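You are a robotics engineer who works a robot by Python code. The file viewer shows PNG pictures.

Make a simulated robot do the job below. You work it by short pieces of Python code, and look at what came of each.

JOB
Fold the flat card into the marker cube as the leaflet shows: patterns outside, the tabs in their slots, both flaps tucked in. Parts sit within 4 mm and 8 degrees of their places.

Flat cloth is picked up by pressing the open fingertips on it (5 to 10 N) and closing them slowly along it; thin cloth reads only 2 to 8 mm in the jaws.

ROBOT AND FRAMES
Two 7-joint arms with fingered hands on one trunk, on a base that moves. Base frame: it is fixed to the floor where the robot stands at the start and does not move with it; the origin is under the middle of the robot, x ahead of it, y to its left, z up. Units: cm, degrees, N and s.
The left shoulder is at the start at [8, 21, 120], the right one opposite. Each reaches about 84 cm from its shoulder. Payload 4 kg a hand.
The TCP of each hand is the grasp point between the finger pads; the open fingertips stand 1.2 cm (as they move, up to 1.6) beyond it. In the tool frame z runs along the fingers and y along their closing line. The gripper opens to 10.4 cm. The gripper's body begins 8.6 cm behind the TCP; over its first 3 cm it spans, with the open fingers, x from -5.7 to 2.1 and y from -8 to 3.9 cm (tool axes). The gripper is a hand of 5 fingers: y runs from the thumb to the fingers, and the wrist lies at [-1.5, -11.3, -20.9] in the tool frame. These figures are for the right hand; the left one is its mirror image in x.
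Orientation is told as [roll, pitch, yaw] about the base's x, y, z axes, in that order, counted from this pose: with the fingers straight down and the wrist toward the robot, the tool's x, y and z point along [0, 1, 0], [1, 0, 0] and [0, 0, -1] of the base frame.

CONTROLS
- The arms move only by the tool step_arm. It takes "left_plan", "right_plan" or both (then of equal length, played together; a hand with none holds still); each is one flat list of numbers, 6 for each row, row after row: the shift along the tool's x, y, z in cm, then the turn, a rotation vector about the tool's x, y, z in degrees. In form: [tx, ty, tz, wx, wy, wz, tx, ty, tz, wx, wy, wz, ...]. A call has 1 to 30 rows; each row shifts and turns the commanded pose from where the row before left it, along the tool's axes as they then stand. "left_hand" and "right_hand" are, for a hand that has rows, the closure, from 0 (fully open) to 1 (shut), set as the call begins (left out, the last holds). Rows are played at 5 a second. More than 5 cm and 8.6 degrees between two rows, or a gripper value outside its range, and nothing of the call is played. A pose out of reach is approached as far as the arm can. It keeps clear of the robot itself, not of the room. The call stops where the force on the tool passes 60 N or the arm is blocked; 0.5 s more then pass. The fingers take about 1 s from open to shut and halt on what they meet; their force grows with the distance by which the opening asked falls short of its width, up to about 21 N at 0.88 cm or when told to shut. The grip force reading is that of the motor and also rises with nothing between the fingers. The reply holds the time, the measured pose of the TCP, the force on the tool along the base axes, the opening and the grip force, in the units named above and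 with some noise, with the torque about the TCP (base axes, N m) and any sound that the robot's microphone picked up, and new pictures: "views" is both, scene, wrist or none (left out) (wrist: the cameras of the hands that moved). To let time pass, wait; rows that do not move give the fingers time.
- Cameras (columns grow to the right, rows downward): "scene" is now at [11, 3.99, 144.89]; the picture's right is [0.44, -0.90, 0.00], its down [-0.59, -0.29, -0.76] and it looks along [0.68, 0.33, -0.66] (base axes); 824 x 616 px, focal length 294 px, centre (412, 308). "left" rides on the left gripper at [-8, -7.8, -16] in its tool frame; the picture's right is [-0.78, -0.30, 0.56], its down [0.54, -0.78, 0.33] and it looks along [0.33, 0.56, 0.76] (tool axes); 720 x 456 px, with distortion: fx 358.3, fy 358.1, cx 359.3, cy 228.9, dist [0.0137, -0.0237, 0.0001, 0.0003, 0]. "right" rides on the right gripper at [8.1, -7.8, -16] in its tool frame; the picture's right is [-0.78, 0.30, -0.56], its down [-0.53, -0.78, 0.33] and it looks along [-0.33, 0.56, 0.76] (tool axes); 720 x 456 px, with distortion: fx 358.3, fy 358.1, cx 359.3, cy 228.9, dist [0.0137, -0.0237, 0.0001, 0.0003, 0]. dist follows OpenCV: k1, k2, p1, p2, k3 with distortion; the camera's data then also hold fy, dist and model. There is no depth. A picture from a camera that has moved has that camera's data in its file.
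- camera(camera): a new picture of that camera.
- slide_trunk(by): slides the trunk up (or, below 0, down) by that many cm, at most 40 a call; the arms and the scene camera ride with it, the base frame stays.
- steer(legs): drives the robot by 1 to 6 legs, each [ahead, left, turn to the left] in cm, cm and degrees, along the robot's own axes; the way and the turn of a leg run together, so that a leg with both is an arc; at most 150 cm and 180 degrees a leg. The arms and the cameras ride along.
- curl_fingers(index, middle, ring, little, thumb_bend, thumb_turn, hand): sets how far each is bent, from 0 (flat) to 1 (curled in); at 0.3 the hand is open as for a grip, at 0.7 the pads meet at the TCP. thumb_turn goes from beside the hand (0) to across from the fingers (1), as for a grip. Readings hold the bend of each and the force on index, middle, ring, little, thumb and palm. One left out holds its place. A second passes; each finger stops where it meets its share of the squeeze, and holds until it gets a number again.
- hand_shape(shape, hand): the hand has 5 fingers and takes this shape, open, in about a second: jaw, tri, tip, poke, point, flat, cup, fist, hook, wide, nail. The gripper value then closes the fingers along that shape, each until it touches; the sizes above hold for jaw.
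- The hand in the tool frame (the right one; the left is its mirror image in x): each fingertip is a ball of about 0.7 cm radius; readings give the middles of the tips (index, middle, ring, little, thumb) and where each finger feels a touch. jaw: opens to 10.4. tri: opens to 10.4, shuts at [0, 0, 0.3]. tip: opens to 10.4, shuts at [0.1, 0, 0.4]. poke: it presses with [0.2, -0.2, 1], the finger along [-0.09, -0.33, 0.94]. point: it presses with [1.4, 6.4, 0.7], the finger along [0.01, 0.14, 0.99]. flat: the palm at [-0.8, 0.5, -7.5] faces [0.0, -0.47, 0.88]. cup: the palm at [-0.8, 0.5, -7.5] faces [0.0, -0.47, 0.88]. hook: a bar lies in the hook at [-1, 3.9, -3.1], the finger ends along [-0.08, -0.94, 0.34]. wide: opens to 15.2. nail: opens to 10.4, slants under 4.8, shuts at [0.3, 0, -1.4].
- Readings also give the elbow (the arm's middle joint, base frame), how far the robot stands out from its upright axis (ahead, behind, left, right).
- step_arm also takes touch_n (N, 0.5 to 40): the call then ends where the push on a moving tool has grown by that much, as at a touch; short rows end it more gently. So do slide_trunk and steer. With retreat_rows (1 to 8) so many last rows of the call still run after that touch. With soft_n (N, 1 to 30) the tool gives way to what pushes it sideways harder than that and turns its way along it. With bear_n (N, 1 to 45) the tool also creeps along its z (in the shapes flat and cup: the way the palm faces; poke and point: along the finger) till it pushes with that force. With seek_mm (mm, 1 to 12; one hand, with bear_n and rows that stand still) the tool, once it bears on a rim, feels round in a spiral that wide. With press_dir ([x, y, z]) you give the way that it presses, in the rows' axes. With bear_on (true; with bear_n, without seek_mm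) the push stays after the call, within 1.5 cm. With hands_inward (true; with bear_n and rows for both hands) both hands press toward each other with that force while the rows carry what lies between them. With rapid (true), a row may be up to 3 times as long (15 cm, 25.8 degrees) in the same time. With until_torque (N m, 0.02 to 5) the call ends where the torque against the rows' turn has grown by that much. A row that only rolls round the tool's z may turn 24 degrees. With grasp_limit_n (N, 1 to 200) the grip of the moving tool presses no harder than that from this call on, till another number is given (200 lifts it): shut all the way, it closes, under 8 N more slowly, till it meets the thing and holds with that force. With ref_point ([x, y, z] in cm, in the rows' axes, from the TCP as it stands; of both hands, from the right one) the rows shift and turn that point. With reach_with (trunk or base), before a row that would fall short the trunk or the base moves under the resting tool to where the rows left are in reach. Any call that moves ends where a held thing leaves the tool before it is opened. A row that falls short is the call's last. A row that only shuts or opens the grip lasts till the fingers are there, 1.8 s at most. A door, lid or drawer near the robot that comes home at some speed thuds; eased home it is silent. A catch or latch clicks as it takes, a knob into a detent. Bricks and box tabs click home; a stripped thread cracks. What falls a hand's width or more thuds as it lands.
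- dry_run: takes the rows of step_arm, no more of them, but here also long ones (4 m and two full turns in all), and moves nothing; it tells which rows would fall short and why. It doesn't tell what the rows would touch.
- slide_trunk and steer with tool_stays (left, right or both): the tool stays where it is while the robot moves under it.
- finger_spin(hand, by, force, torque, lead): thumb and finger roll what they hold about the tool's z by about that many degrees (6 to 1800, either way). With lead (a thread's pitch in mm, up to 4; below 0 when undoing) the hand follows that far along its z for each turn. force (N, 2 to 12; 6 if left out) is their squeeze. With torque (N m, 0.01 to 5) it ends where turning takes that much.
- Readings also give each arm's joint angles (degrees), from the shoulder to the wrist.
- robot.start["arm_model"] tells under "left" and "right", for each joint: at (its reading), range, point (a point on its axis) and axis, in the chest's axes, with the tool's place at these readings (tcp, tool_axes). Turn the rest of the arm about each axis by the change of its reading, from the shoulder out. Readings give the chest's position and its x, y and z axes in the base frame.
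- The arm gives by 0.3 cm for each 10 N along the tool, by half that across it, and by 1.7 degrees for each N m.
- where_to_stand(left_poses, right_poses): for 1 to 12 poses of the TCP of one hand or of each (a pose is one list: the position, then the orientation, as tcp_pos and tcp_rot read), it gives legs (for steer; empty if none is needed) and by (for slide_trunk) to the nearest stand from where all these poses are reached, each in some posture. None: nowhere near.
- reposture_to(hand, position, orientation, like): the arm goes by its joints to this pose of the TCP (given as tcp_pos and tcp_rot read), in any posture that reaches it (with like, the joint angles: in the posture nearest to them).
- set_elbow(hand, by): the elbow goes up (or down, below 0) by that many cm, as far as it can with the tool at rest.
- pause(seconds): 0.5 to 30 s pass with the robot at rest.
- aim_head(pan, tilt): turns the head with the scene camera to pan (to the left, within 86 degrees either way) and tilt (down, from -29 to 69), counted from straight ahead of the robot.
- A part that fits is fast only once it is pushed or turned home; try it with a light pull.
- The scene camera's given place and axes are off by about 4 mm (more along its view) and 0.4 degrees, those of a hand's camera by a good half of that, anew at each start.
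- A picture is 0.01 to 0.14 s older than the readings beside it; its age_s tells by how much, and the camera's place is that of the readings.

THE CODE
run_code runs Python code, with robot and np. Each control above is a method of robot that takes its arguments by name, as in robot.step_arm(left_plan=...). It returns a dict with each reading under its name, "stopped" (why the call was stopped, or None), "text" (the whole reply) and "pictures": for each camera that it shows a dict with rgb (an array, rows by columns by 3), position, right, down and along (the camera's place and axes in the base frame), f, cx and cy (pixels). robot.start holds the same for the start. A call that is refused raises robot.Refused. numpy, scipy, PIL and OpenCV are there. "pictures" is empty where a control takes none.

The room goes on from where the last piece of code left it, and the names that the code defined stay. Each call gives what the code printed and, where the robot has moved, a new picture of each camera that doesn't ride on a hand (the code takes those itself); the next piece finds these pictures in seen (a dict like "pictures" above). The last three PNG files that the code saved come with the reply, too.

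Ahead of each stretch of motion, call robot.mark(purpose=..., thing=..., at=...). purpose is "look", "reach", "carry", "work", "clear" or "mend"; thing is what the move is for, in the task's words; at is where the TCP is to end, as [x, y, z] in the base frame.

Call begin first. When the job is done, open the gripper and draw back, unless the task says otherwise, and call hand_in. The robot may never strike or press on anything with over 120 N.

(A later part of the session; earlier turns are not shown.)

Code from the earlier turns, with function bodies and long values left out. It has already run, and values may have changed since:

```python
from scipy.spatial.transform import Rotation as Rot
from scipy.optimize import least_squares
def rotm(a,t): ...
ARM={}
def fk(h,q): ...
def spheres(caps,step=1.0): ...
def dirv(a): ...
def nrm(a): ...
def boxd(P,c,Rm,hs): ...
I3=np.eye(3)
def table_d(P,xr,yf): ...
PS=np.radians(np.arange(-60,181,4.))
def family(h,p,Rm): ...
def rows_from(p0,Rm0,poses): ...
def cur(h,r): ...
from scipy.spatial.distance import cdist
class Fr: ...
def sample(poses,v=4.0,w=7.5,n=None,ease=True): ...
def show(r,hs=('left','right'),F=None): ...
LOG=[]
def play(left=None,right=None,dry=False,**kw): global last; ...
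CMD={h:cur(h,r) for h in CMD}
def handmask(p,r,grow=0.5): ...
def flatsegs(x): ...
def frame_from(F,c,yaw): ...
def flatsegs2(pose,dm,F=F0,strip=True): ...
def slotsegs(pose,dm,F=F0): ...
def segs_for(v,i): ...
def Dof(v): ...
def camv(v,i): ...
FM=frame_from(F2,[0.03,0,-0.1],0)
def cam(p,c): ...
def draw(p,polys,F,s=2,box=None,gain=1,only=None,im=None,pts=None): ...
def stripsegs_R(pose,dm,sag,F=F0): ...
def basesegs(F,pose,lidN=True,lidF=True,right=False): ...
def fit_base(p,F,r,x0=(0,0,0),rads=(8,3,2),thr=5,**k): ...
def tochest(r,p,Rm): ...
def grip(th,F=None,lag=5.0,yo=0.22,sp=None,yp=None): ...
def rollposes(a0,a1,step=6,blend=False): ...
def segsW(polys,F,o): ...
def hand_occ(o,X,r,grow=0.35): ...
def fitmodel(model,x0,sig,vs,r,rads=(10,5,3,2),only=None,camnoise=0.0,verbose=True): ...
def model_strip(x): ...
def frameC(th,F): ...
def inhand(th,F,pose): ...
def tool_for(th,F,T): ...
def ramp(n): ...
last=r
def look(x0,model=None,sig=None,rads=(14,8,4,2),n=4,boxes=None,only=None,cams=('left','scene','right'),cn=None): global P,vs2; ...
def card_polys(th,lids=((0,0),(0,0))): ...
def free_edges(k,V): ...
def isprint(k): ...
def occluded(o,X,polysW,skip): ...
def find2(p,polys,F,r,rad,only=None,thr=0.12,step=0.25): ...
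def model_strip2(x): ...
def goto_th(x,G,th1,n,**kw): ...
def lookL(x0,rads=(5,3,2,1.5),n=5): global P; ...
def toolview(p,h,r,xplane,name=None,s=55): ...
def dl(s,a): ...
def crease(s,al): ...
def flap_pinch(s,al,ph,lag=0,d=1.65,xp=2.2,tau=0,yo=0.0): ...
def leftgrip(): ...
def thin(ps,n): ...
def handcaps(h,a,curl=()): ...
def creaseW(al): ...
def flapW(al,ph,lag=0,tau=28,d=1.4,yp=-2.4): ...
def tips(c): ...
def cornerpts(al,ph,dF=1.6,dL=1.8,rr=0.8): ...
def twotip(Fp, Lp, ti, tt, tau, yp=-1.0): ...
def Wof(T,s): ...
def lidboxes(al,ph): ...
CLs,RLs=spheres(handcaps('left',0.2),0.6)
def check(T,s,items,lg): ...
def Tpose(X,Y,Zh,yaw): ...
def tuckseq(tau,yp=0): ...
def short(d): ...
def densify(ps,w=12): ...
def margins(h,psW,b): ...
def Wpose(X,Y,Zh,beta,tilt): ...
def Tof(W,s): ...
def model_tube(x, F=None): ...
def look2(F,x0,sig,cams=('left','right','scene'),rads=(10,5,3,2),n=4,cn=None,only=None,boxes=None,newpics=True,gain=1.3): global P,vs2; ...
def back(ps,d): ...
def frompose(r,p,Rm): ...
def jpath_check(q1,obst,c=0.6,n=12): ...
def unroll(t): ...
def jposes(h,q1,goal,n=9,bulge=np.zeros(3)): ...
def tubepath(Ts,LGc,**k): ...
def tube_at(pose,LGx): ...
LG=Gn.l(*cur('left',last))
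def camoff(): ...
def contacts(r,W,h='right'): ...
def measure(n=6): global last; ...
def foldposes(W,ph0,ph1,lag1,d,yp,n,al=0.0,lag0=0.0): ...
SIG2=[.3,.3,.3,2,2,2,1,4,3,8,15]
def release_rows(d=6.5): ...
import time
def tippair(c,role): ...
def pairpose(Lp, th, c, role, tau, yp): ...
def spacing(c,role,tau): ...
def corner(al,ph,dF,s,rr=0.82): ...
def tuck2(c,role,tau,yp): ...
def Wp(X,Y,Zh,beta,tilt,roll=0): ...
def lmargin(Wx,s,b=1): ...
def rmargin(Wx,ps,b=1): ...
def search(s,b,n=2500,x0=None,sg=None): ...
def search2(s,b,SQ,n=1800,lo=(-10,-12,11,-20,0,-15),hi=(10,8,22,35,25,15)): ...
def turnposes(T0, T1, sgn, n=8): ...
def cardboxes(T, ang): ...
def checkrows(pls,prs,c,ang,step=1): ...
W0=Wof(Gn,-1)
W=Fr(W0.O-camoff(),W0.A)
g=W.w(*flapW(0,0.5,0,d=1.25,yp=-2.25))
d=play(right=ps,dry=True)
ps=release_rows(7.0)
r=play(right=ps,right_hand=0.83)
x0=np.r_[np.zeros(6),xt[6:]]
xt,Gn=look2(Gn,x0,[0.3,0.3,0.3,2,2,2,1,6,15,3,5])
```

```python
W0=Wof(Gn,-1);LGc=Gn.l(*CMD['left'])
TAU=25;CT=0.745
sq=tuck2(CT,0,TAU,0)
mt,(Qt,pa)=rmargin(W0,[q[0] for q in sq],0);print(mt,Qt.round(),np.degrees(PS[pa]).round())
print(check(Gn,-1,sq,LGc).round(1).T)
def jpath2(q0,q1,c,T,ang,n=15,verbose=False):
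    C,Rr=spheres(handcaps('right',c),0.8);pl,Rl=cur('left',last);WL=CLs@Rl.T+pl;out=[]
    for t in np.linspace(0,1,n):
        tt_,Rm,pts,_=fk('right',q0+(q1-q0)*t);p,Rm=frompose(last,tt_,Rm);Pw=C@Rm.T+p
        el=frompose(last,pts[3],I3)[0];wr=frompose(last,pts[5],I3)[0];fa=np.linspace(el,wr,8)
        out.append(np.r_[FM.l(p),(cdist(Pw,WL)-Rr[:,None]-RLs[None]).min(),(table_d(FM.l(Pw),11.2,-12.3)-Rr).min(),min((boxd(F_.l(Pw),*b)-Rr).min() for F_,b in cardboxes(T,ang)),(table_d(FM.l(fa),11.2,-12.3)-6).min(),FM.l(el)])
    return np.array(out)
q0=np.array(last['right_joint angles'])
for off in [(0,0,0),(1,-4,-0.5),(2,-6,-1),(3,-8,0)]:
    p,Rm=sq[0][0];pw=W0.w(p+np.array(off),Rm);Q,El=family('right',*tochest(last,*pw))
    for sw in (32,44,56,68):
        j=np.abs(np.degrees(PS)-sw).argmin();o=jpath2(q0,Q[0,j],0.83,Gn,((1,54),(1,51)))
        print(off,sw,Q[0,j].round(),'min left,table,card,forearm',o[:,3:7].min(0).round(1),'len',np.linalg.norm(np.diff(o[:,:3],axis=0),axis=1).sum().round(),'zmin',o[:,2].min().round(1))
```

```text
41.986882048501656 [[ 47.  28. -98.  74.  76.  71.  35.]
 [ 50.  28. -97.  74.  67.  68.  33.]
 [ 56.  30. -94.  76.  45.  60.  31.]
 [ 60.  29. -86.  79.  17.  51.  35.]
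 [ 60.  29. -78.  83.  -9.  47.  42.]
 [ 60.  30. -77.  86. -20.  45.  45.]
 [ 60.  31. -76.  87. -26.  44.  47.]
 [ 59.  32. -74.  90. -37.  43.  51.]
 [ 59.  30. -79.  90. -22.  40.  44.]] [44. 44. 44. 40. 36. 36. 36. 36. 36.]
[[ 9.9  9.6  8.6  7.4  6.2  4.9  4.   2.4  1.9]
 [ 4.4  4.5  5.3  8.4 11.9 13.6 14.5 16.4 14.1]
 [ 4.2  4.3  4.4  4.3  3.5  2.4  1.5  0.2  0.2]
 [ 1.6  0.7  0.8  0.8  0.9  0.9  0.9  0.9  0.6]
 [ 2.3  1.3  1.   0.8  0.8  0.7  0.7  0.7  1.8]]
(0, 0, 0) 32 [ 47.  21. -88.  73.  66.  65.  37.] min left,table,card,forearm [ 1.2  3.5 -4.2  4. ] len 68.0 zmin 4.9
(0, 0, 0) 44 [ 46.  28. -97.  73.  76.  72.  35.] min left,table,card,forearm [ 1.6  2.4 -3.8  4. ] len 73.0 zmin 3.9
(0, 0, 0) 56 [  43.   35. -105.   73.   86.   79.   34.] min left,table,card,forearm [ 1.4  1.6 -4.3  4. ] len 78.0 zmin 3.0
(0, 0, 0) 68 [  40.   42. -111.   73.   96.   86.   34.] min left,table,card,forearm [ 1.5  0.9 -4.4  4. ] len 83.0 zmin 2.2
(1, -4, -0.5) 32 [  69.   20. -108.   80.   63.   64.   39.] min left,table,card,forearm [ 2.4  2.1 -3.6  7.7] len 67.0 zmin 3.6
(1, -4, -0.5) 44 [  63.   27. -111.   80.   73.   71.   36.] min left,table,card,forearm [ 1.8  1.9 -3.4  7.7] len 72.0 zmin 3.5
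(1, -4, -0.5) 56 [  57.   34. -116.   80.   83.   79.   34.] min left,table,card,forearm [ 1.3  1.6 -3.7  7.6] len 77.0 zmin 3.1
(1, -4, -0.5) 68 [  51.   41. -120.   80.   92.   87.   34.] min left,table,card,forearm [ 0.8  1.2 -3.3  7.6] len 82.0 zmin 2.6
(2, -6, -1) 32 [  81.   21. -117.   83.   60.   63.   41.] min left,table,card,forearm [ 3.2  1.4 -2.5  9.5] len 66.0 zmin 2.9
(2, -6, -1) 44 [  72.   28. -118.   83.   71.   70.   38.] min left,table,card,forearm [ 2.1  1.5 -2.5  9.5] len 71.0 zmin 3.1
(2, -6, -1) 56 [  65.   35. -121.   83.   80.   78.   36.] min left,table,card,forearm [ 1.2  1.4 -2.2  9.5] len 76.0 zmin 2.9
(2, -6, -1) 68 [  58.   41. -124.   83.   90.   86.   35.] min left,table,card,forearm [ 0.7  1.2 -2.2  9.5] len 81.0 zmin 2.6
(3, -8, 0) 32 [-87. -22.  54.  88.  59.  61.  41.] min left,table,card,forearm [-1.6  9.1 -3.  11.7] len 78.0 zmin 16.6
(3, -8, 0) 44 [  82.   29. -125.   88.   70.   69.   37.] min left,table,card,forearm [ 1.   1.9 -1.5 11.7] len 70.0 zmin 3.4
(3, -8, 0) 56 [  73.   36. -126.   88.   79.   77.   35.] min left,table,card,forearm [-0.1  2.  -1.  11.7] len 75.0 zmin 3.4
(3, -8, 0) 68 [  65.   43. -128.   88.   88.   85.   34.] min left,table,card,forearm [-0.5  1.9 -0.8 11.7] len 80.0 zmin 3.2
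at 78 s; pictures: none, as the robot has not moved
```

```python
from scipy.optimize import minimize
from scipy.special import comb
Csp,Rsp=spheres(handcaps('right',0.75),1.3)
plL,RlL=cur('left',last);WLn=(CLs@RlL.T+plL)[::2];RLn=RLs[::2];CB=cardboxes(Gn,((1,54),(1,51)))
def bez(Qc,ts):
    n=len(Qc)-1;Bm=np.array([comb(n,k)*ts**k*(1-ts)**(n-k) for k in range(n+1)]).T;return Bm@Qc
def evalq(q):
    tt_,Rm,pts,_=fk('right',q);p,Rm=frompose(last,tt_,Rm);Pw=Csp@Rm.T+p
    el=frompose(last,pts[3],I3)[0]
    return p,Rm,el,pts[3],np.array([(cdist(Pw,WLn)-Rsp[:,None]-RLn[None]).min(),(table_d(FM.l(Pw),11.2,-12.3)-Rsp).min(),min((boxd(F_.l(Pw),*b)-Rsp).min() for F_,b in CB)])
goal=W0.w(*pairpose(corner(-14,35,1.9,4.26)[0]+np.array([0.3,0,0]),6,CT,0,TAU,0))
Q,El=family('right',*tochest(last,*goal));j=np.abs(np.degrees(PS)-44).argmin();q1=Q[0,j];print(q0,q1.round())
ts=np.linspace(0,1,19);lo_,hi_=ARM['right']['rng'].T
need=np.minimum(4.0,np.minimum(2.0+20*ts,0.9+16*(1-ts)))
def resid(x):
    Qc=np.vstack([q0,x.reshape(-1,7),q1]);qs=bez(Qc,ts);E=[evalq(q) for q in qs]
    Pp=np.array([e[0] for e in E]);cl=np.array([e[4] for e in E]);ec=np.array([e[3] for e in E])
    dR=Rot.from_matrix(np.array([E[i][1].T@E[i+1][1] for i in range(len(E)-1)])).as_rotvec()
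    return np.r_[np.diff(Pp,axis=0).ravel()*0.8,np.degrees(dR).ravel()*0.12,np.diff(qs,axis=0).ravel()*0.12,np.maximum(0,need[:,None]-cl).ravel()*3,np.maximum(0,28-np.minimum(qs-lo_,hi_-qs))[2:].ravel()*0.1,np.maximum(0,22-np.maximum(-ec[:,1],ec[:,0]-2))*0.5,np.maximum(0,20-qs[:,1])*0.2]
x0=np.array([q0+(q1-q0)*t for t in (0.2,0.4,0.6,0.8)]);x0[:,0]+=np.array([15,25,25,15]);x0[:,2]+=15
t0=time.time();sol=least_squares(resid,x0.ravel(),max_nfev=40,diff_step=1e-3,x_scale=10);print(time.time()-t0,sol.cost)
Qc=np.vstack([q0,sol.x.reshape(-1,7),q1]);qs=bez(Qc,ts)
for q in qs:
    e=evalq(q);print(q.round(),FM.l(e[0]).round(),FM.l(e[2]).round(),e[4].round(1))
```

```text
[  45.1   38.3 -112.7  117.3  -67.1  -98.9  117.5] [ 46.  28. -97.  73.  77.  72.  36.]
14.800074815750122 44.09453687779691
[  45.   38. -113.  117.  -67.  -99.  118.] [  9. -11.  24.] [ 22. -45.  15.] [ 6.4 21.1  4.9]
[  52.   36. -114.  120.  -63.  -95.  116.] [ 11. -12.  22.] [ 22. -48.  14.] [ 8.  20.   4.3]
[  59.   34. -113.  122.  -57.  -89.  112.] [ 12. -12.  21.] [ 22. -50.  14.] [ 7.7 18.9  3.9]
[  66.   33. -111.  123.  -49.  -81.  108.] [ 14. -11.  20.] [ 21. -52.  13.] [ 7.9 17.8  3.9]
[  71.   31. -108.  123.  -41.  -72.  102.] [ 15. -10.  19.] [ 21. -54.  13.] [ 8.6 16.8  4. ]
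[  76.   30. -105.  122.  -32.  -62.   97.] [15. -9. 18.] [ 20. -55.  12.] [ 9.6 16.   3.9]
[  79.   30. -102.  119.  -24.  -51.   91.] [15. -7. 17.] [ 19. -56.  12.] [10.9 15.2  4. ]
[  81.   29. -100.  115.  -15.  -39.   86.] [15. -6. 16.] [ 19. -56.  12.] [11.7 14.7  4. ]
[ 83.  29. -98. 110.  -6. -28.  81.] [15. -5. 16.] [ 18. -57.  12.] [13.1 14.3  4. ]
[ 83.  28. -97. 105.   2. -17.  76.] [15. -4. 16.] [ 18. -57.  12.] [13.7 14.1  4.1]
[ 82.  28. -96.  99.  10.  -6.  71.] [15. -3. 15.] [ 18. -56.  12.] [13.9 14.   4.2]
[ 81.  27. -95.  94.  18.   5.  66.] [15. -3. 15.] [ 18. -56.  11.] [14.  13.8  4.4]
[ 78.  27. -96.  89.  26.  15.  61.] [15. -2. 16.] [ 18. -55.  11.] [14.1 12.5  4.4]
[ 75.  26. -96.  85.  34.  24.  57.] [15. -2. 16.] [ 18. -55.  11.] [13.8 10.8  4.2]
[ 71.  26. -97.  81.  43.  33.  52.] [14. -2. 16.] [ 18. -54.  11.] [13.3  8.8  4. ]
[ 66.  25. -97.  78.  51.  42.  47.] [14. -2. 16.] [ 18. -53.  11.] [12.7  7.1  3.5]
[ 60.  25. -97.  76.  60.  52.  43.] [13. -2. 16.] [ 18. -51.  11.] [12.   5.9  3. ]
[ 54.  26. -98.  74.  69.  61.  39.] [13. -2. 17.] [ 18. -50.  11.] [11.2  5.1  2.3]
[ 46.  28. -97.  73.  77.  72.  36.] [12. -3. 17.] [ 18. -47.  12.] [10.2  4.3  1.4]
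at 78 s; pictures: none, as the robot has not moved
```

```python
kp=[evalq(q)[:2] for q in qs]
e0=CMD['right'][0]-kp[0][0];e1=goal[0]-kp[-1][0];print(e0.round(2),e1.round(2))
kp=[CMD['right']]+[(p+e0*(1-t)+e1*t,Rm) for (p,Rm),t in zip(kp,ts)][1:-1]+[goal]
sw_=sample(kp,v=4,w=8.2);print(len(sw_))
tk=[W0.w(*q[0]) for q in sq]
allp=sw_+tk[1:]
print(len(allp))
d=robot.dry_run(right_plan=rows_from(*CMD['right'],allp[:30]).ravel().tolist());print({k:v for k,v in d.items() if k!='pictures'})
# for comparison: straight to the tuck without the swing
d=robot.dry_run(right_plan=rows_from(*CMD['right'],[goal]+tk[1:]).ravel().tolist());print(d['text'])
```

```text
[ 0.35  0.33 -0.23] [-0.    0.01  0.01]
16
24
{'stopped': None, 'text': 'every row is in reach\nright fingertips at the last pose, as now bent (base frame): [[67.2, 26.6, 107.8], [68.4, 25.5, 108.3], [69.3, 24.2, 108.8], [69.5, 22.4, 109.7], [68.0, 25.2, 104.9]]', 'every row is in reach': '', 'right fingertips at the last pose, as now bent (base frame)': [[67.2, 26.6, 107.8], [68.4, 25.5, 108.3], [69.3, 24.2, 108.8], [69.5, 22.4, 109.7], [68.0, 25.2, 104.9]]}
right hand would fall short: row 1, 2, 3, 4, 5, 6 (row 1: joint 7 at its end (1 is at the shoulder); short by 4.6 cm and 25.0 degrees; another posture of the arm reaches the last pose; with reach_with the robot looks for a place from which the rows are in reach)
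right fingertips at the last pose, as now bent (base frame): [[67.2, 26.6, 107.8], [68.4, 25.5, 108.3], [69.3, 24.2, 108.8], [69.5, 22.4, 109.7], [68.0, 25.2, 104.9]]
at 78 s; pictures: scene
```

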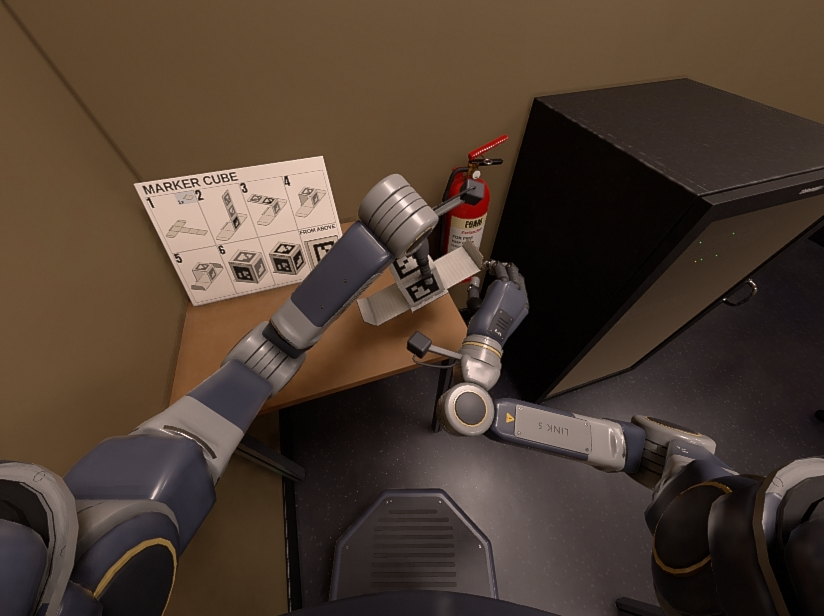

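```python
robot.mark(purpose='reach',thing='near lid and its flap',at=goal[0].tolist())
r=play(right=sw_,right_hand=CT);show(r);print(r['right_fingertips'],r['right_bend'])
xt,Gn=look2(Gn,np.r_[np.zeros(6),xt[6:]],[0.3,0.3,0.3,2,2,2,1,3,5,3,5])
```

```text
t 82.3 stopped None []
  left tcp [-0.4  -3.17 21.95] err [ 0.02  0.1  -0.1 ] [ 0.1  0.  -0.3] F [0.1 0.6 0. ] T [ 0.02 -0.02 -0.02] gap 7.67 ff [7.9, 3.4, 1.5, 3.8, 16.3, 0.0] 
     q [0.0, 57.9, -44.8, 97.1, 12.6, -108.9, 73.5] elbow [-29. -15.  21.]
  right tcp [12.21 -2.88 17.1 ] err [ 0.11 -0.1  -0.02] [-0.1  0.3  0.1] F [-0.2  0.2  0.2] T [0.   0.01 0.  ] gap 2.68 ff [0.0, 0.2, 0.0, 0.0, 0.0, 0.0] 
     q [26.4, 6.3, -48.1, 74.4, 40.9, 52.2, 48.6] elbow [  6. -51.   8.]
[[0.55, 2.01, 0.38], [-1.07, 1.96, 0.36], [-2.68, 2.07, -0.02], [-4.25, 2.24, -1.15], [-0.01, -2.1, 0.27]] [0.6, 0.6, 0.6, 0.6, 0.59, 1.0]
fit [-0.05 -0.14 -0.12 -1.55 -0.8   1.28 -0.06  0.45 53.85  1.26 49.13] cam [ 0.    0.    0.    0.02 -0.36  0.05 -0.04 -0.08 -0.01] [(374, 0.3), (108, 0.21), (456, 0.21)]
at 82 s; pictures: scene, left.png, right.png, scene.png
```

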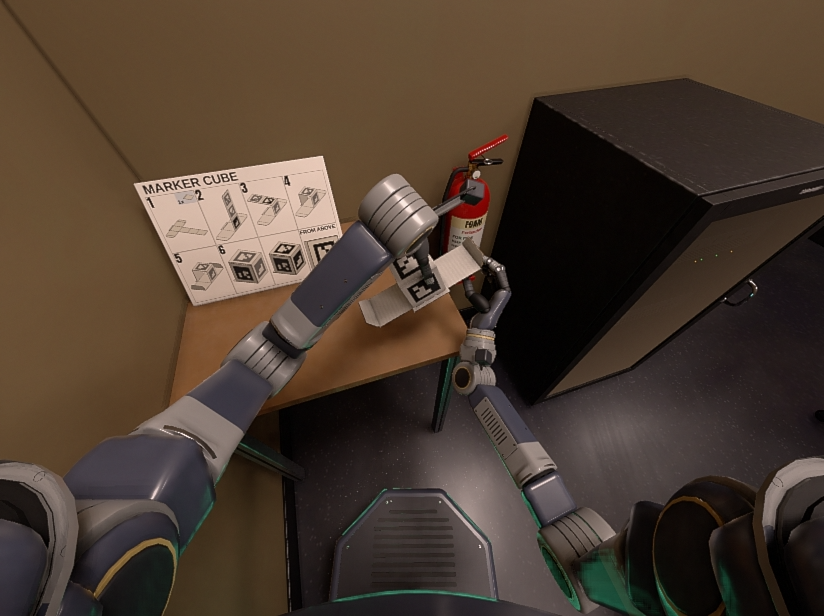

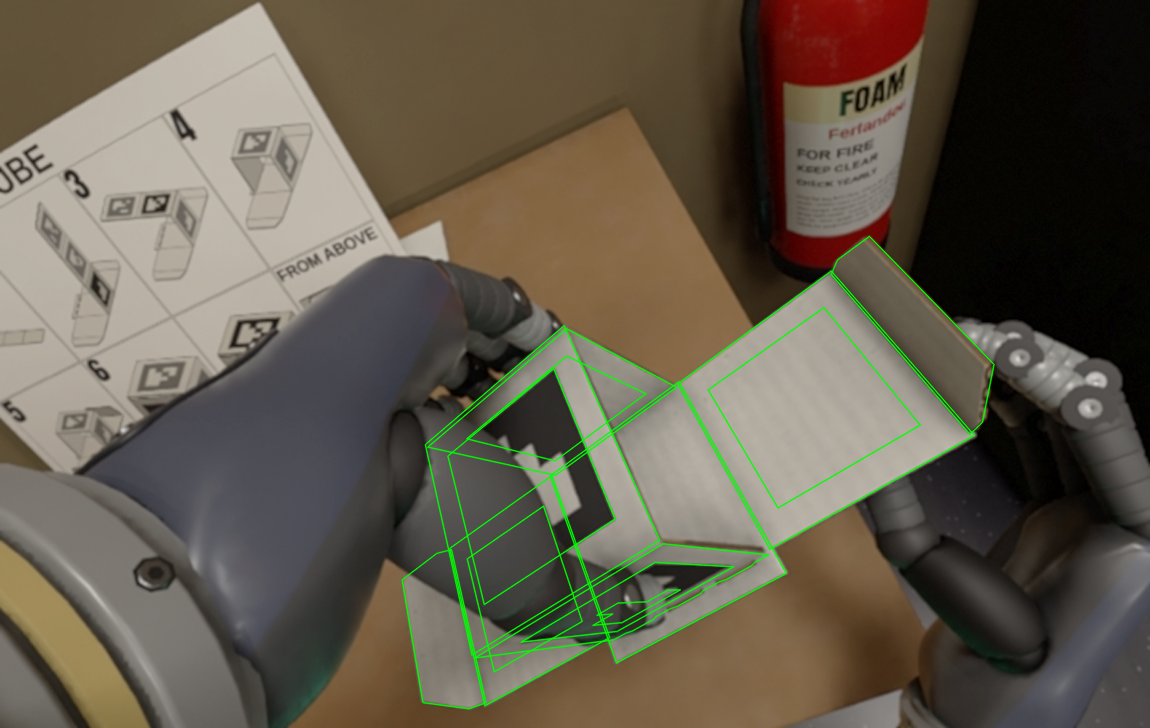

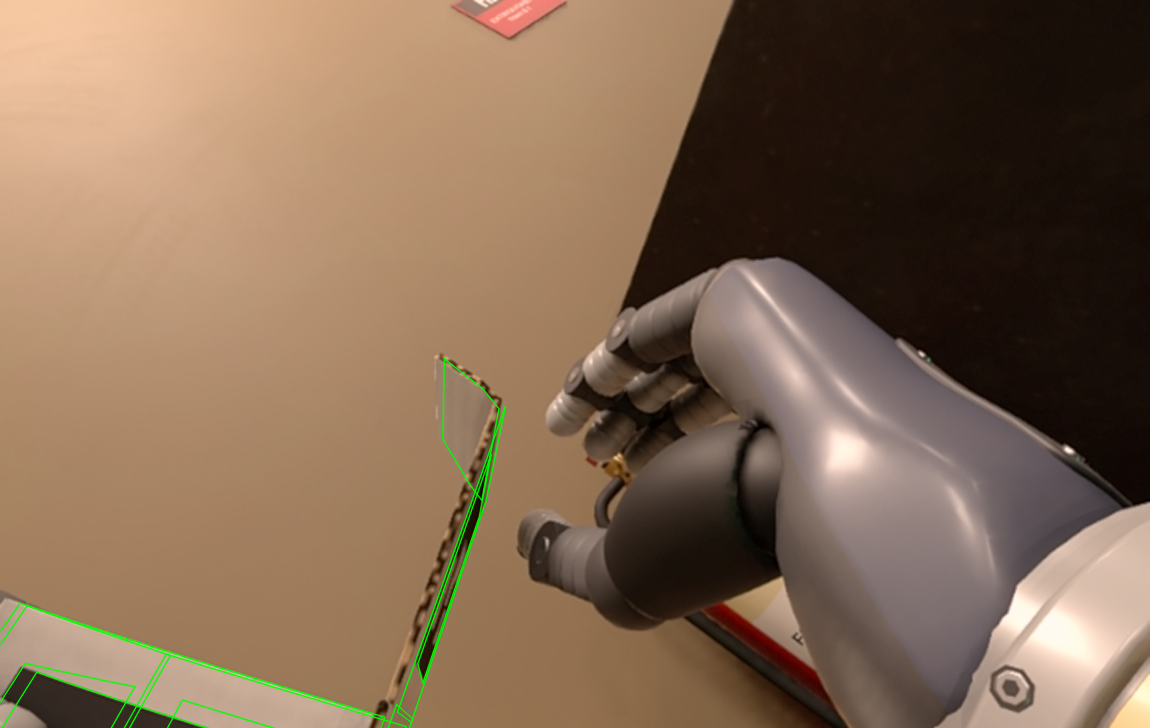

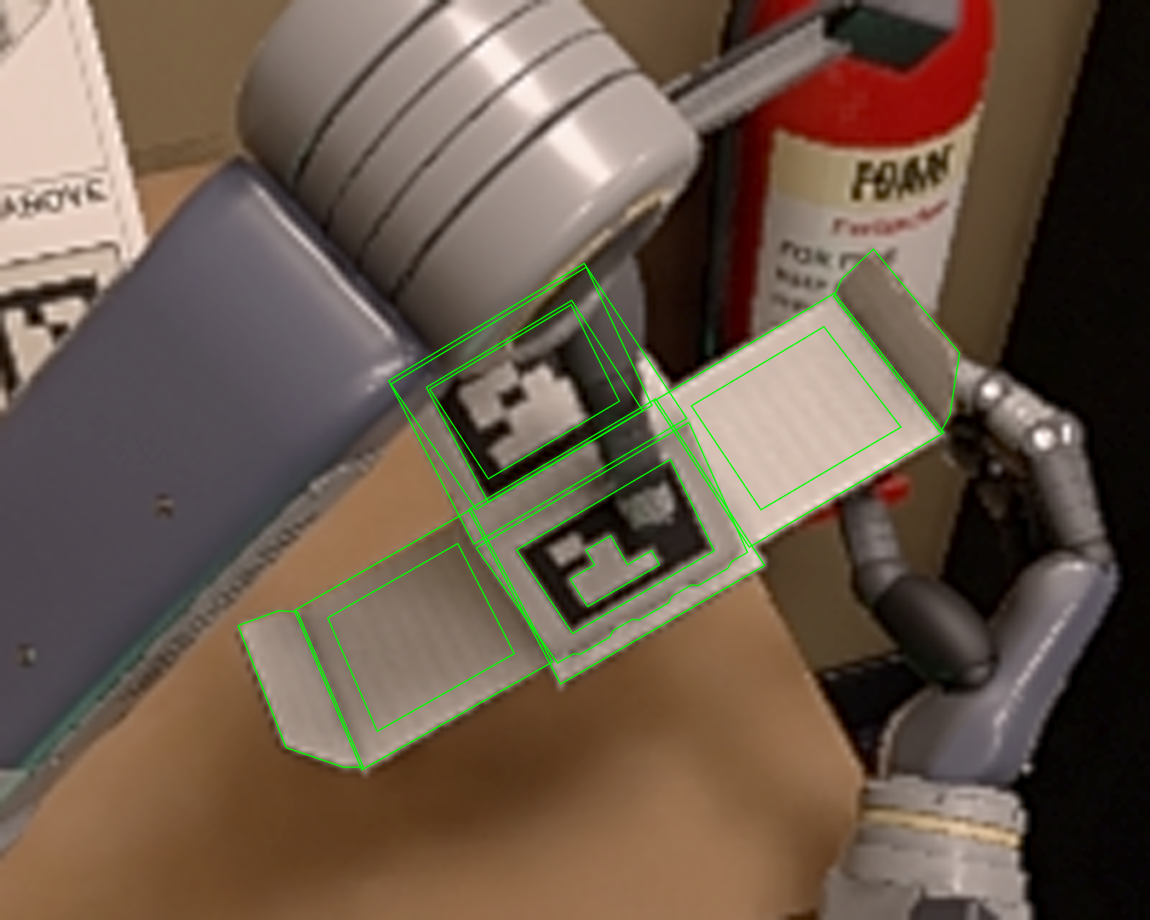

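```python
for q in LOG[-13:]:
    print(q['t'],q['left_finger_gap'],q['left_finger forces'],q['left_bend'],np.round(q['left_fingertips'],1).tolist())
print(contacts(r,Gn,'left'))
pl,Rl=cur('left',r);print(Gn.l(np.array(r['left_fingertips'])@Rl.T+pl).round(2))
LGn=Gn.l(pl,Rl);print(LGn[0].round(2),LG[0].round(2),np.degrees(Rot.from_matrix(LGn[1]@LG[1].T).as_rotvec()).round(1))
```

```text
42.0 7.68 [1.4, 0.8, 0.4, 0.0, 2.9, 0.0] [0.4, 0.4, 0.4, 0.39, 0.41, 0.98] [[-0.6, 4.6, 0.4], [1.1, 4.7, 0.4], [2.7, 4.6, -0.0], [4.3, 5.0, -1.6], [-0.1, -4.8, 0.3]]
45.2 7.59 [7.8, 3.7, 2.6, 3.0, 16.9, 0.0] [0.4, 0.4, 0.41, 0.43, 0.42, 0.99] [[-0.6, 4.6, 0.4], [1.1, 4.6, 0.5], [2.7, 4.6, -0.0], [4.2, 4.5, -1.3], [-0.1, -4.6, 0.4]]
50.2 7.59 [7.9, 3.5, 1.6, 3.4, 16.2, 0.1] [0.4, 0.4, 0.41, 0.42, 0.42, 0.99] [[-0.5, 4.6, 0.4], [1.1, 4.6, 0.5], [2.7, 4.6, 0.0], [4.3, 4.5, -1.3], [-0.1, -4.6, 0.4]]
51.9 7.59 [7.8, 3.4, 1.7, 4.2, 16.8, 0.0] [0.4, 0.4, 0.41, 0.42, 0.42, 0.99] [[-0.5, 4.6, 0.4], [1.1, 4.6, 0.5], [2.8, 4.5, 0.0], [4.3, 4.5, -1.3], [-0.0, -4.6, 0.2]]
53.3 7.65 [7.9, 3.4, 1.7, 4.3, 17.1, 0.1] [0.4, 0.4, 0.41, 0.42, 0.42, 0.99] [[-0.6, 4.5, 0.4], [1.1, 4.6, 0.5], [2.8, 4.6, 0.0], [4.3, 4.5, -1.3], [-0.0, -4.6, 0.2]]
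58.3 7.71 [8.4, 4.4, 1.7, 2.4, 15.8, 0.0] [0.4, 0.4, 0.4, 0.41, 0.41, 0.99] [[-0.6, 4.5, 0.4], [1.1, 4.6, 0.5], [2.7, 4.6, -0.0], [4.3, 4.6, -1.4], [-0.0, -4.6, 0.2]]
61.0 7.72 [7.9, 3.6, 1.9, 3.3, 16.7, 0.1] [0.4, 0.4, 0.41, 0.42, 0.41, 0.99] [[-0.6, 4.5, 0.4], [1.1, 4.6, 0.5], [2.7, 4.6, -0.0], [4.3, 4.5, -1.3], [-0.0, -4.6, 0.2]]
66.0 7.69 [8.7, 3.6, 1.6, 1.1, 15.2, 0.1] [0.4, 0.4, 0.41, 0.42, 0.42, 0.98] [[-0.6, 4.5, 0.4], [1.1, 4.6, 0.5], [2.7, 4.6, -0.0], [4.3, 4.6, -1.3], [-0.1, -4.6, 0.2]]
67.7 7.57 [8.9, 4.1, 1.7, 1.0, 15.8, 0.0] [0.4, 0.4, 0.41, 0.42, 0.42, 0.99] [[-0.6, 4.5, 0.4], [1.1, 4.6, 0.5], [2.7, 4.6, -0.0], [4.3, 4.6, -1.4], [-0.1, -4.6, 0.2]]
71.0 7.65 [8.0, 3.7, 2.0, 1.3, 15.3, 0.1] [0.4, 0.4, 0.41, 0.41, 0.42, 0.99] [[-0.6, 4.5, 0.4], [1.1, 4.6, 0.5], [2.7, 4.6, -0.0], [4.3, 4.6, -1.4], [0.0, -4.6, 0.2]]
75.9 7.6 [8.6, 3.6, 1.9, 1.2, 15.9, 0.0] [0.4, 0.4, 0.41, 0.44, 0.42, 0.99] [[-0.6, 4.5, 0.4], [1.1, 4.6, 0.5], [2.8, 4.5, -0.0], [4.2, 4.4, -1.3], [-0.1, -4.7, 0.3]]
78.1 7.52 [8.6, 3.9, 2.2, 1.8, 16.5, 0.1] [0.41, 0.4, 0.41, 0.43, 0.42, 0.99] [[-0.6, 4.4, 0.4], [1.1, 4.6, 0.5], [2.8, 4.6, 0.0], [4.2, 4.5, -1.4], [0.1, -4.6, 0.3]]
82.3 7.67 [7.9, 3.4, 1.5, 3.8, 16.3, 0.0] [0.4, 0.4, 0.41, 0.43, 0.41, 0.99] [[-0.6, 4.4, 0.4], [1.1, 4.6, 0.5], [2.8, 4.5, 0.0], [4.2, 4.4, -1.2], [-0.0, -4.6, 0.3]]
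[[4.09, -2.28, 5.83], [4.09, -0.55, 5.96], [4.12, 1.09, 6.52], [4.17, 2.44, 7.9], [-4.14, -1.38, 6.27]]
[[ 4.4  -2.2   5.82]
 [ 4.64 -0.54  5.91]
 [ 4.61  1.16  6.49]
 [ 4.6   2.39  7.85]
 [-4.6  -1.34  6.12]]
[ 0.01 -1.49  6.37] [-0.11 -1.46  6.26] [ 3.2  1.1 -0.4]
at 82 s; pictures: none, as the robot has not moved
```

```python
def Wnow(s):
    W0=Wof(Gn,s);return Fr(W0.O-camoff(),W0.A)
def tuckposes(W,seq,c=CT,tau=TAU,yp=0,rr=0.8):
    s=spacing(c,0,tau);out=[]
    for al,ph,dF in seq:
        Lp,th,dL=corner(al,ph,dF,s,rr);out.append(W.w(*pairpose(Lp,th,c,0,tau,yp)))
    return out
def tipsW(r,W,h='right'):
    p,Rm=cur(h,r);return W.l(np.array(r[h+'_fingertips'])@Rm.T+p).round(2)
W=Wnow(-1);print(tipsW(r,W))
ps=sample([CMD['right']]+tuckposes(W,[(0,36,1.9),(20,44,1.9),(38,55,1.9),(50,80,1.7),(57,100,1.5),(61,108,1.45)]),v=1.5,w=5.5);print(len(ps))
d=play(right=ps,dry=True)
if 'every row' in d['text']:
    robot.mark(purpose='work',thing='near lid (fold up, flap bent in)',at=ps[-1][0].tolist())
    r=play(right=ps);show(r);print(contacts(r,W),tipsW(r,W))
    x0=np.r_[np.zeros(6),xt[6:]];x0[7]=61;x0[8]=106
    xt,Gn=look2(Gn,x0,[0.3,0.3,0.3,2,2,2,1,8,15,3,5])
```

```text
[[13.91 -0.73 -2.2 ]
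 [13.78 -0.08 -3.68]
 [13.79  0.23 -5.31]
 [13.82 -0.16 -7.21]
 [ 9.78 -0.51 -2.48]]
18
dry 18 every row is in reach
right fingertips at the last pose, as now bent (base frame): [[68.2, 24.6, 107.2], [69.4, 23.6, 107.7], [70.2, 22.3, 108.3], [70.6, 20.4, 109.1], [69.1, 23.0, 103.5]]
t 86.4 stopped None []
  left tcp [-0.49 -3.22 21.93] err [-0.07  0.06 -0.12] [ 0.2 -0.1 -0.1] F [-1.7  0.3 -1.7] T [-0.02  0.07  0.  ] gap 7.65 ff [8.1, 3.0, 2.4, 2.9, 16.0, 0.1] 
     q [-0.1, 57.9, -44.8, 97.1, 12.6, -109.0, 73.5] elbow [-29. -15.  21.]
  right tcp [ 5.06 -3.08 23.51] err [ 0.28 -0.1   0.14] [ 0.1  0.4 -0.1] F [ 0.2 -0.2  1.9] T [-0.07  0.02  0.01] gap 2.63 ff [1.4, 0.1, 0.1, 0.0, 0.7, 0.0] 
     q [54.4, 25.7, -64.6, 85.8, -35.2, 49.5, 53.6] elbow [ 16. -50.  10.]
[[6.51, -0.41, 7.44], None, None, None, [6.57, -0.08, 4.01]] [[ 6.79 -0.3   7.92]
 [ 8.37  0.37  7.74]
 [10.    0.7   7.79]
 [11.9   0.33  7.89]
 [ 7.24 -0.11  3.7 ]]
fit [ 0.    0.05  0.02  1.42  0.8  -0.44  0.84 61.21 93.99  1.4  50.35] cam [-0.    0.    0.    0.28 -0.29  0.07  0.1  -0.13 -0.11] [(301, 0.25), (446, 0.38), (403, 0.2)]
at 87 s; pictures: scene, left.png, right.png, scene.png
```

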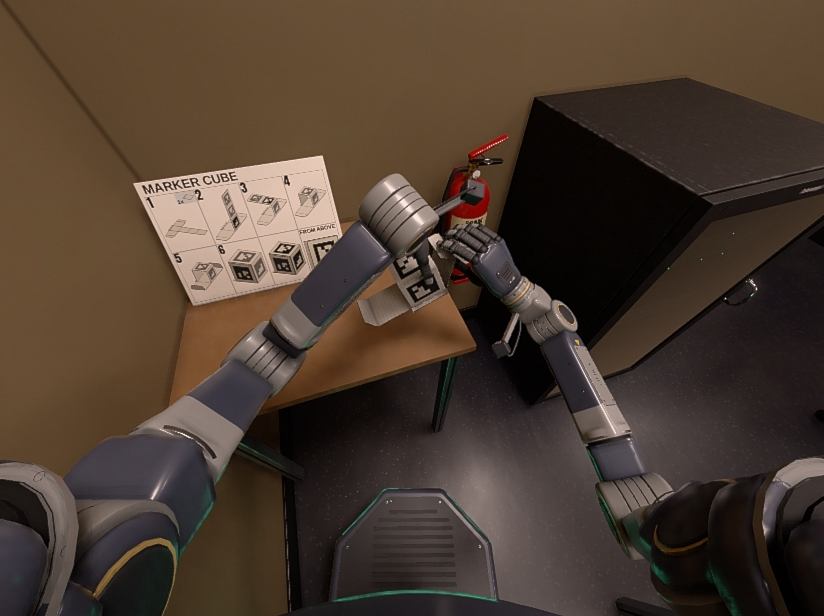

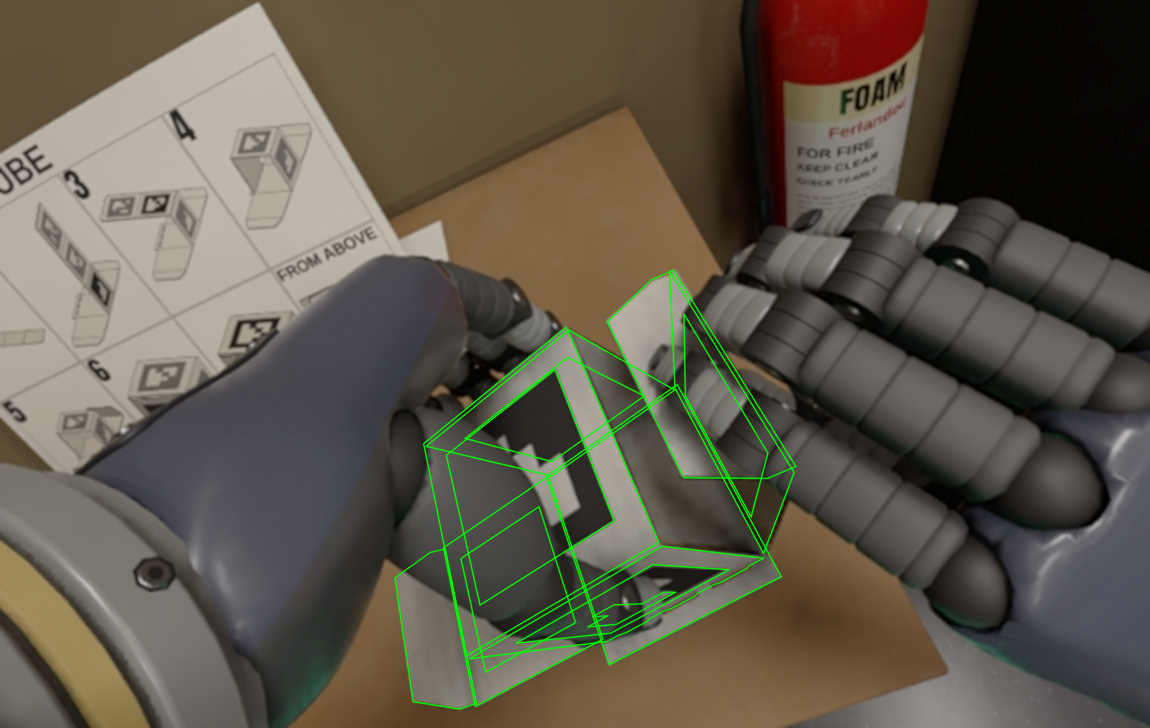

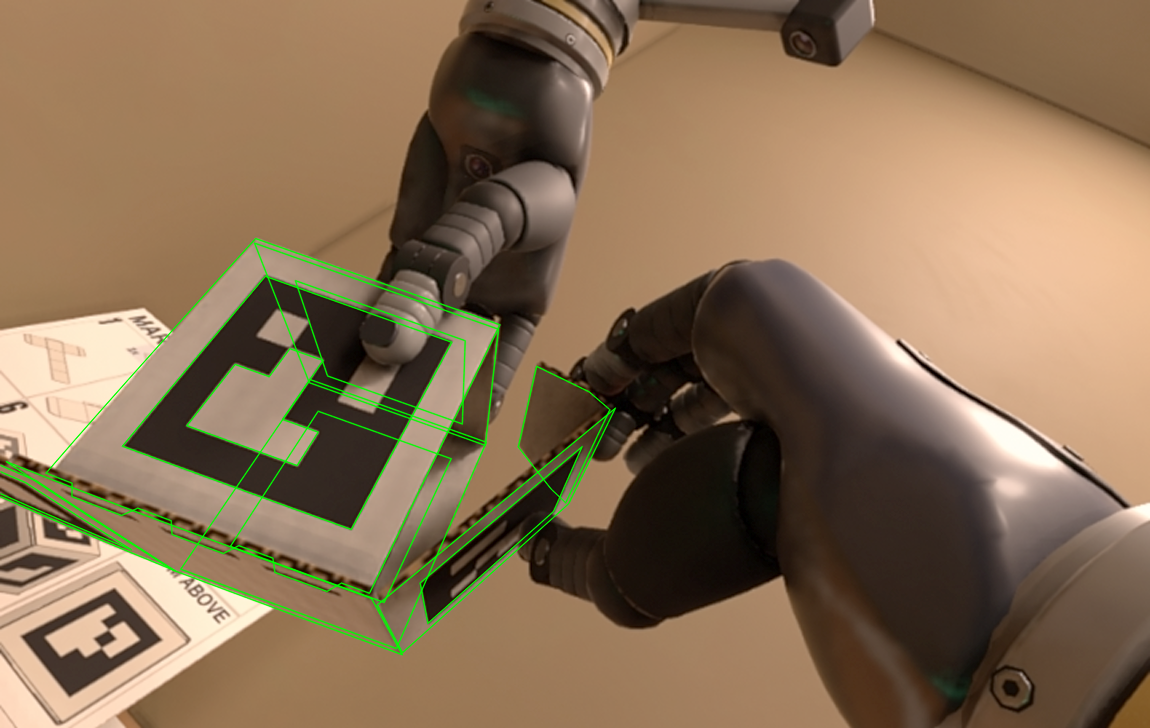

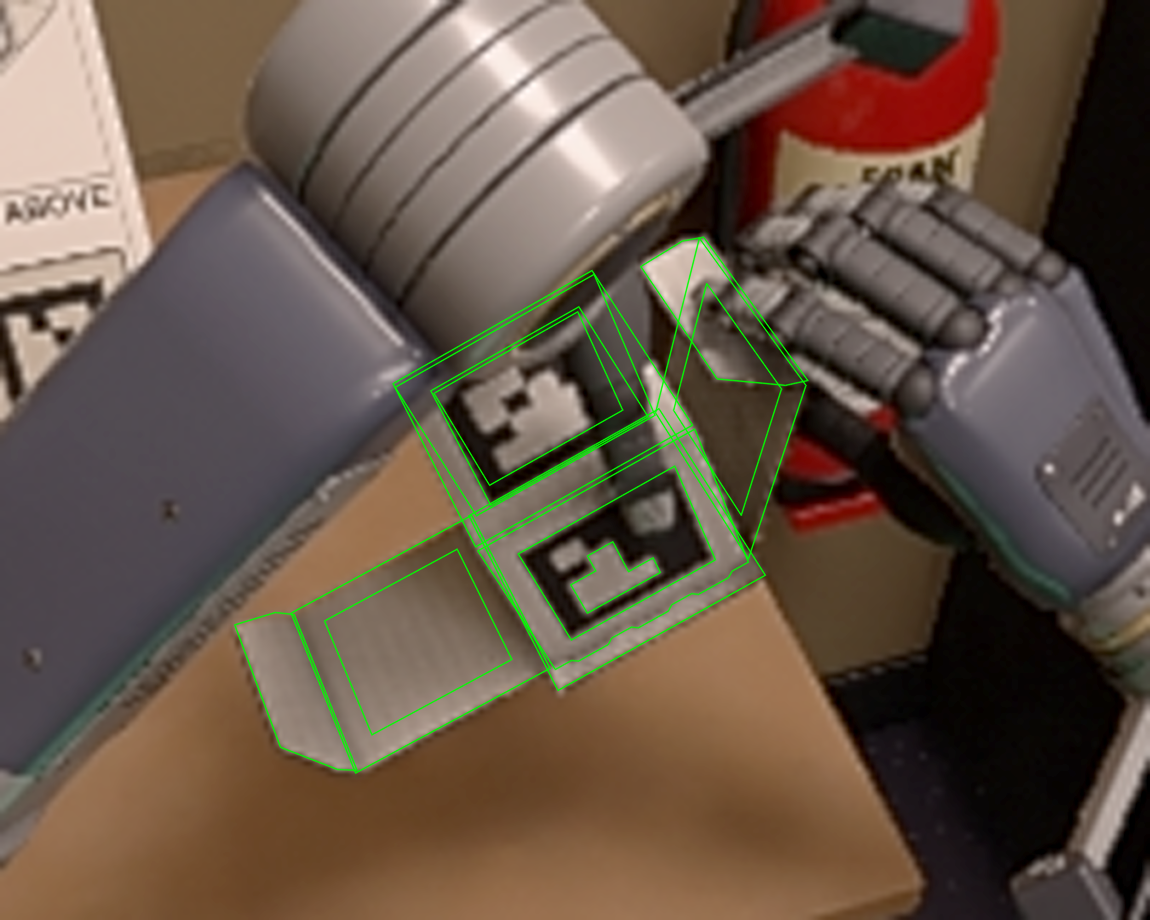

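```python
def cornerstate(r,W,al,ph):
    T=tipsW(r,W);C=creaseW(al)
    f=T[0]-C;l=T[4]-C
    print('index: along flap %.2f, off face %.2f | thumb: from crease %.2f, off face %.2f | middle along %.2f off %.2f'%(f@dirv(al+ph),-f@nrm(al+ph),-l@dirv(al),-l@nrm(al),(T[1]-C)@dirv(al+ph),-(T[1]-C)@nrm(al+ph)),'| flap tip',(C+2.76*dirv(al+ph)).round(2))
    return T
W=Wnow(-1);T=cornerstate(r,W,xt[7],xt[8]);print(T)
print('cmd vs actual in W',W.l(CMD['right'][0]).round(2),W.l(cur('right',r)[0]).round(2))
pc,Rc=W.l(*CMD['right']);ti,tt=tips(CT);print('cmd tips',(pc+Rc@ti).round(2),(pc+Rc@tt).round(2))
print(r['right_fingertips'])
```

```text
index: along flap 1.40, off face 0.72 | thumb: from crease 2.80, off face 1.05 | middle along -0.08 off 1.26 | flap tip [5.24 0.   7.98]
[[ 6.78 -0.03  8.06]
 [ 8.35  0.65  7.93]
 [ 9.97  0.99  8.03]
 [11.88  0.64  8.17]
 [ 7.32  0.22  3.86]]
cmd vs actual in W [7.21 0.02 5.93] [ 7.52 -0.1   5.97]
cmd tips [6.48 0.14 8.01] [7.04 0.33 3.84]
[[0.65, 2.08, 0.42], [-1.07, 1.96, 0.36], [-2.68, 2.07, -0.02], [-4.25, 2.24, -1.15], [0.03, -2.12, 0.33]]
at 87 s; pictures: none, as the robot has not moved
```

```python
def corner2(al,ph,dF,s,ri,rt):
    a=np.radians(ph);u=dF*np.cos(a)+ri*np.sin(a);v=dF*np.sin(a)-ri*np.cos(a)
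    du=np.sqrt(s*s-(v+rt)**2);dL=du-u
    return creaseW(al)-dL*dirv(al)-rt*nrm(al), al+np.degrees(np.arctan2(v+rt,du)), dL
def tuckrel(W,r,al0,ph0,seq,yp=None):
    # carry on from the measured state: same fingertip offsets, same lag of the hand
    T=tipsW(r,W);C=creaseW(al0);f=T[0]-C;l=T[4]-C;ri=-f@nrm(al0+ph0);rt=-l@nrm(al0);dF0=f@dirv(al0+ph0)
    v=(T[0]-T[4]);s=np.hypot(v[0],v[2]);L0,th0,_=corner2(al0,ph0,dF0,s,ri,rt);pc,Rc=W.l(*CMD['right']);out=[]
    for al,ph,dF in seq:
        L1,th1,dL=corner2(al,ph,dF,s,ri,rt);Rr=rotm([0,-1,0],np.radians(th1-th0));piv=pc+Rc@tips(CT)[1]
        out.append(W.w(piv+L1-L0+Rr@(pc-piv),Rr@Rc));print(al,ph,'th',round(th1,1),'dL',round(dL,2),'thumb',L1.round(2),'index',(L1+s*dirv(th1)).round(2),'flap tip',(creaseW(al)+2.76*dirv(al+ph)).round(2))
    return out
kp=tuckrel(W,r,xt[7],xt[8],[(63,104,1.35),(66.5,111,1.3),(70.5,111,1.3),(73.5,109,1.3)])
ps=sample([CMD['right']]+kp,v=0.35,w=3);print(len(ps))
robot.mark(purpose='work',thing='near flap (tuck under the top)',at=ps[-1][0].tolist())
r=play(right=ps);show(r);print(contacts(r,W))
x0=np.r_[np.zeros(6),xt[6:]];x0[7]=73.5;x0[8]=108
xt,Gn=look2(Gn,x0,[0.3,0.3,0.3,2,2,2,1,5,10,3,5],boxes=dict(right=(230,150,470,330),left=(300,130,560,360)))
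W=Wnow(-1);cornerstate(r,W,xt[7],xt[8])
```

```text
63 104 th 99.8 dL 3.02 thumb [7.1  0.   3.77] index [6.38 0.   7.94] flap tip [4.84 0.   7.55]
66.5 111 th 103.1 dL 3.19 thumb [6.79 0.   3.79] index [5.83 0.   7.91] flap tip [4.34 0.   7.26]
70.5 111 th 107.1 dL 3.19 thumb [6.52 0.   3.97] index [5.28 0.   8.02] flap tip [3.84 0.   7.26]
73.5 109 th 109.9 dL 3.15 thumb [6.32 0.   4.14] index [4.88 0.   8.12] flap tip [3.45 0.   7.34]
6
t 88.3 stopped None []
  left tcp [-0.46 -3.22 21.94] err [-0.04  0.06 -0.11] [ 0.2  0.  -0.2] F [ 0.3 -0.1 -2.1] T [-0.01  0.08 -0.02] gap 7.63 ff [8.4, 3.5, 1.5, 1.9, 15.9, 0.1] 
     q [-0.1, 57.9, -44.8, 97.1, 12.6, -109.0, 73.5] elbow [-29. -15.  21.]
  right tcp [ 3.45 -3.03 23.22] err [0.13 0.03 0.08] [ 0.1  0.4 -0.3] F [0.2 1.4 2. ] T [-0.04  0.    0.01] gap 2.63 ff [1.5, 0.0, 0.0, 0.1, 0.4, 0.0] 
     q [56.3, 30.2, -68.7, 90.0, -43.4, 46.4, 54.4] elbow [ 19. -50.  12.]
[[4.79, 0.17, 7.51], None, None, None, [5.56, 0.39, 4.37]]
fit [ -0.01  -0.06   0.02  -0.26   0.1    0.23   0.97  73.26 105.4    1.01  51.17] cam [-0.    0.   -0.    0.28 -0.32  0.14  0.08 -0.17 -0.09] [(162, 0.17), (444, 0.3), (373, 0.23)]
index: along flap 1.42, off face 0.54 | thumb: from crease 3.32, off face 0.93 | middle along -0.05 off 0.89 | flap tip [3.48 0.   7.52]
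at 88 s; pictures: scene, left.png, right.png, scene.png
```

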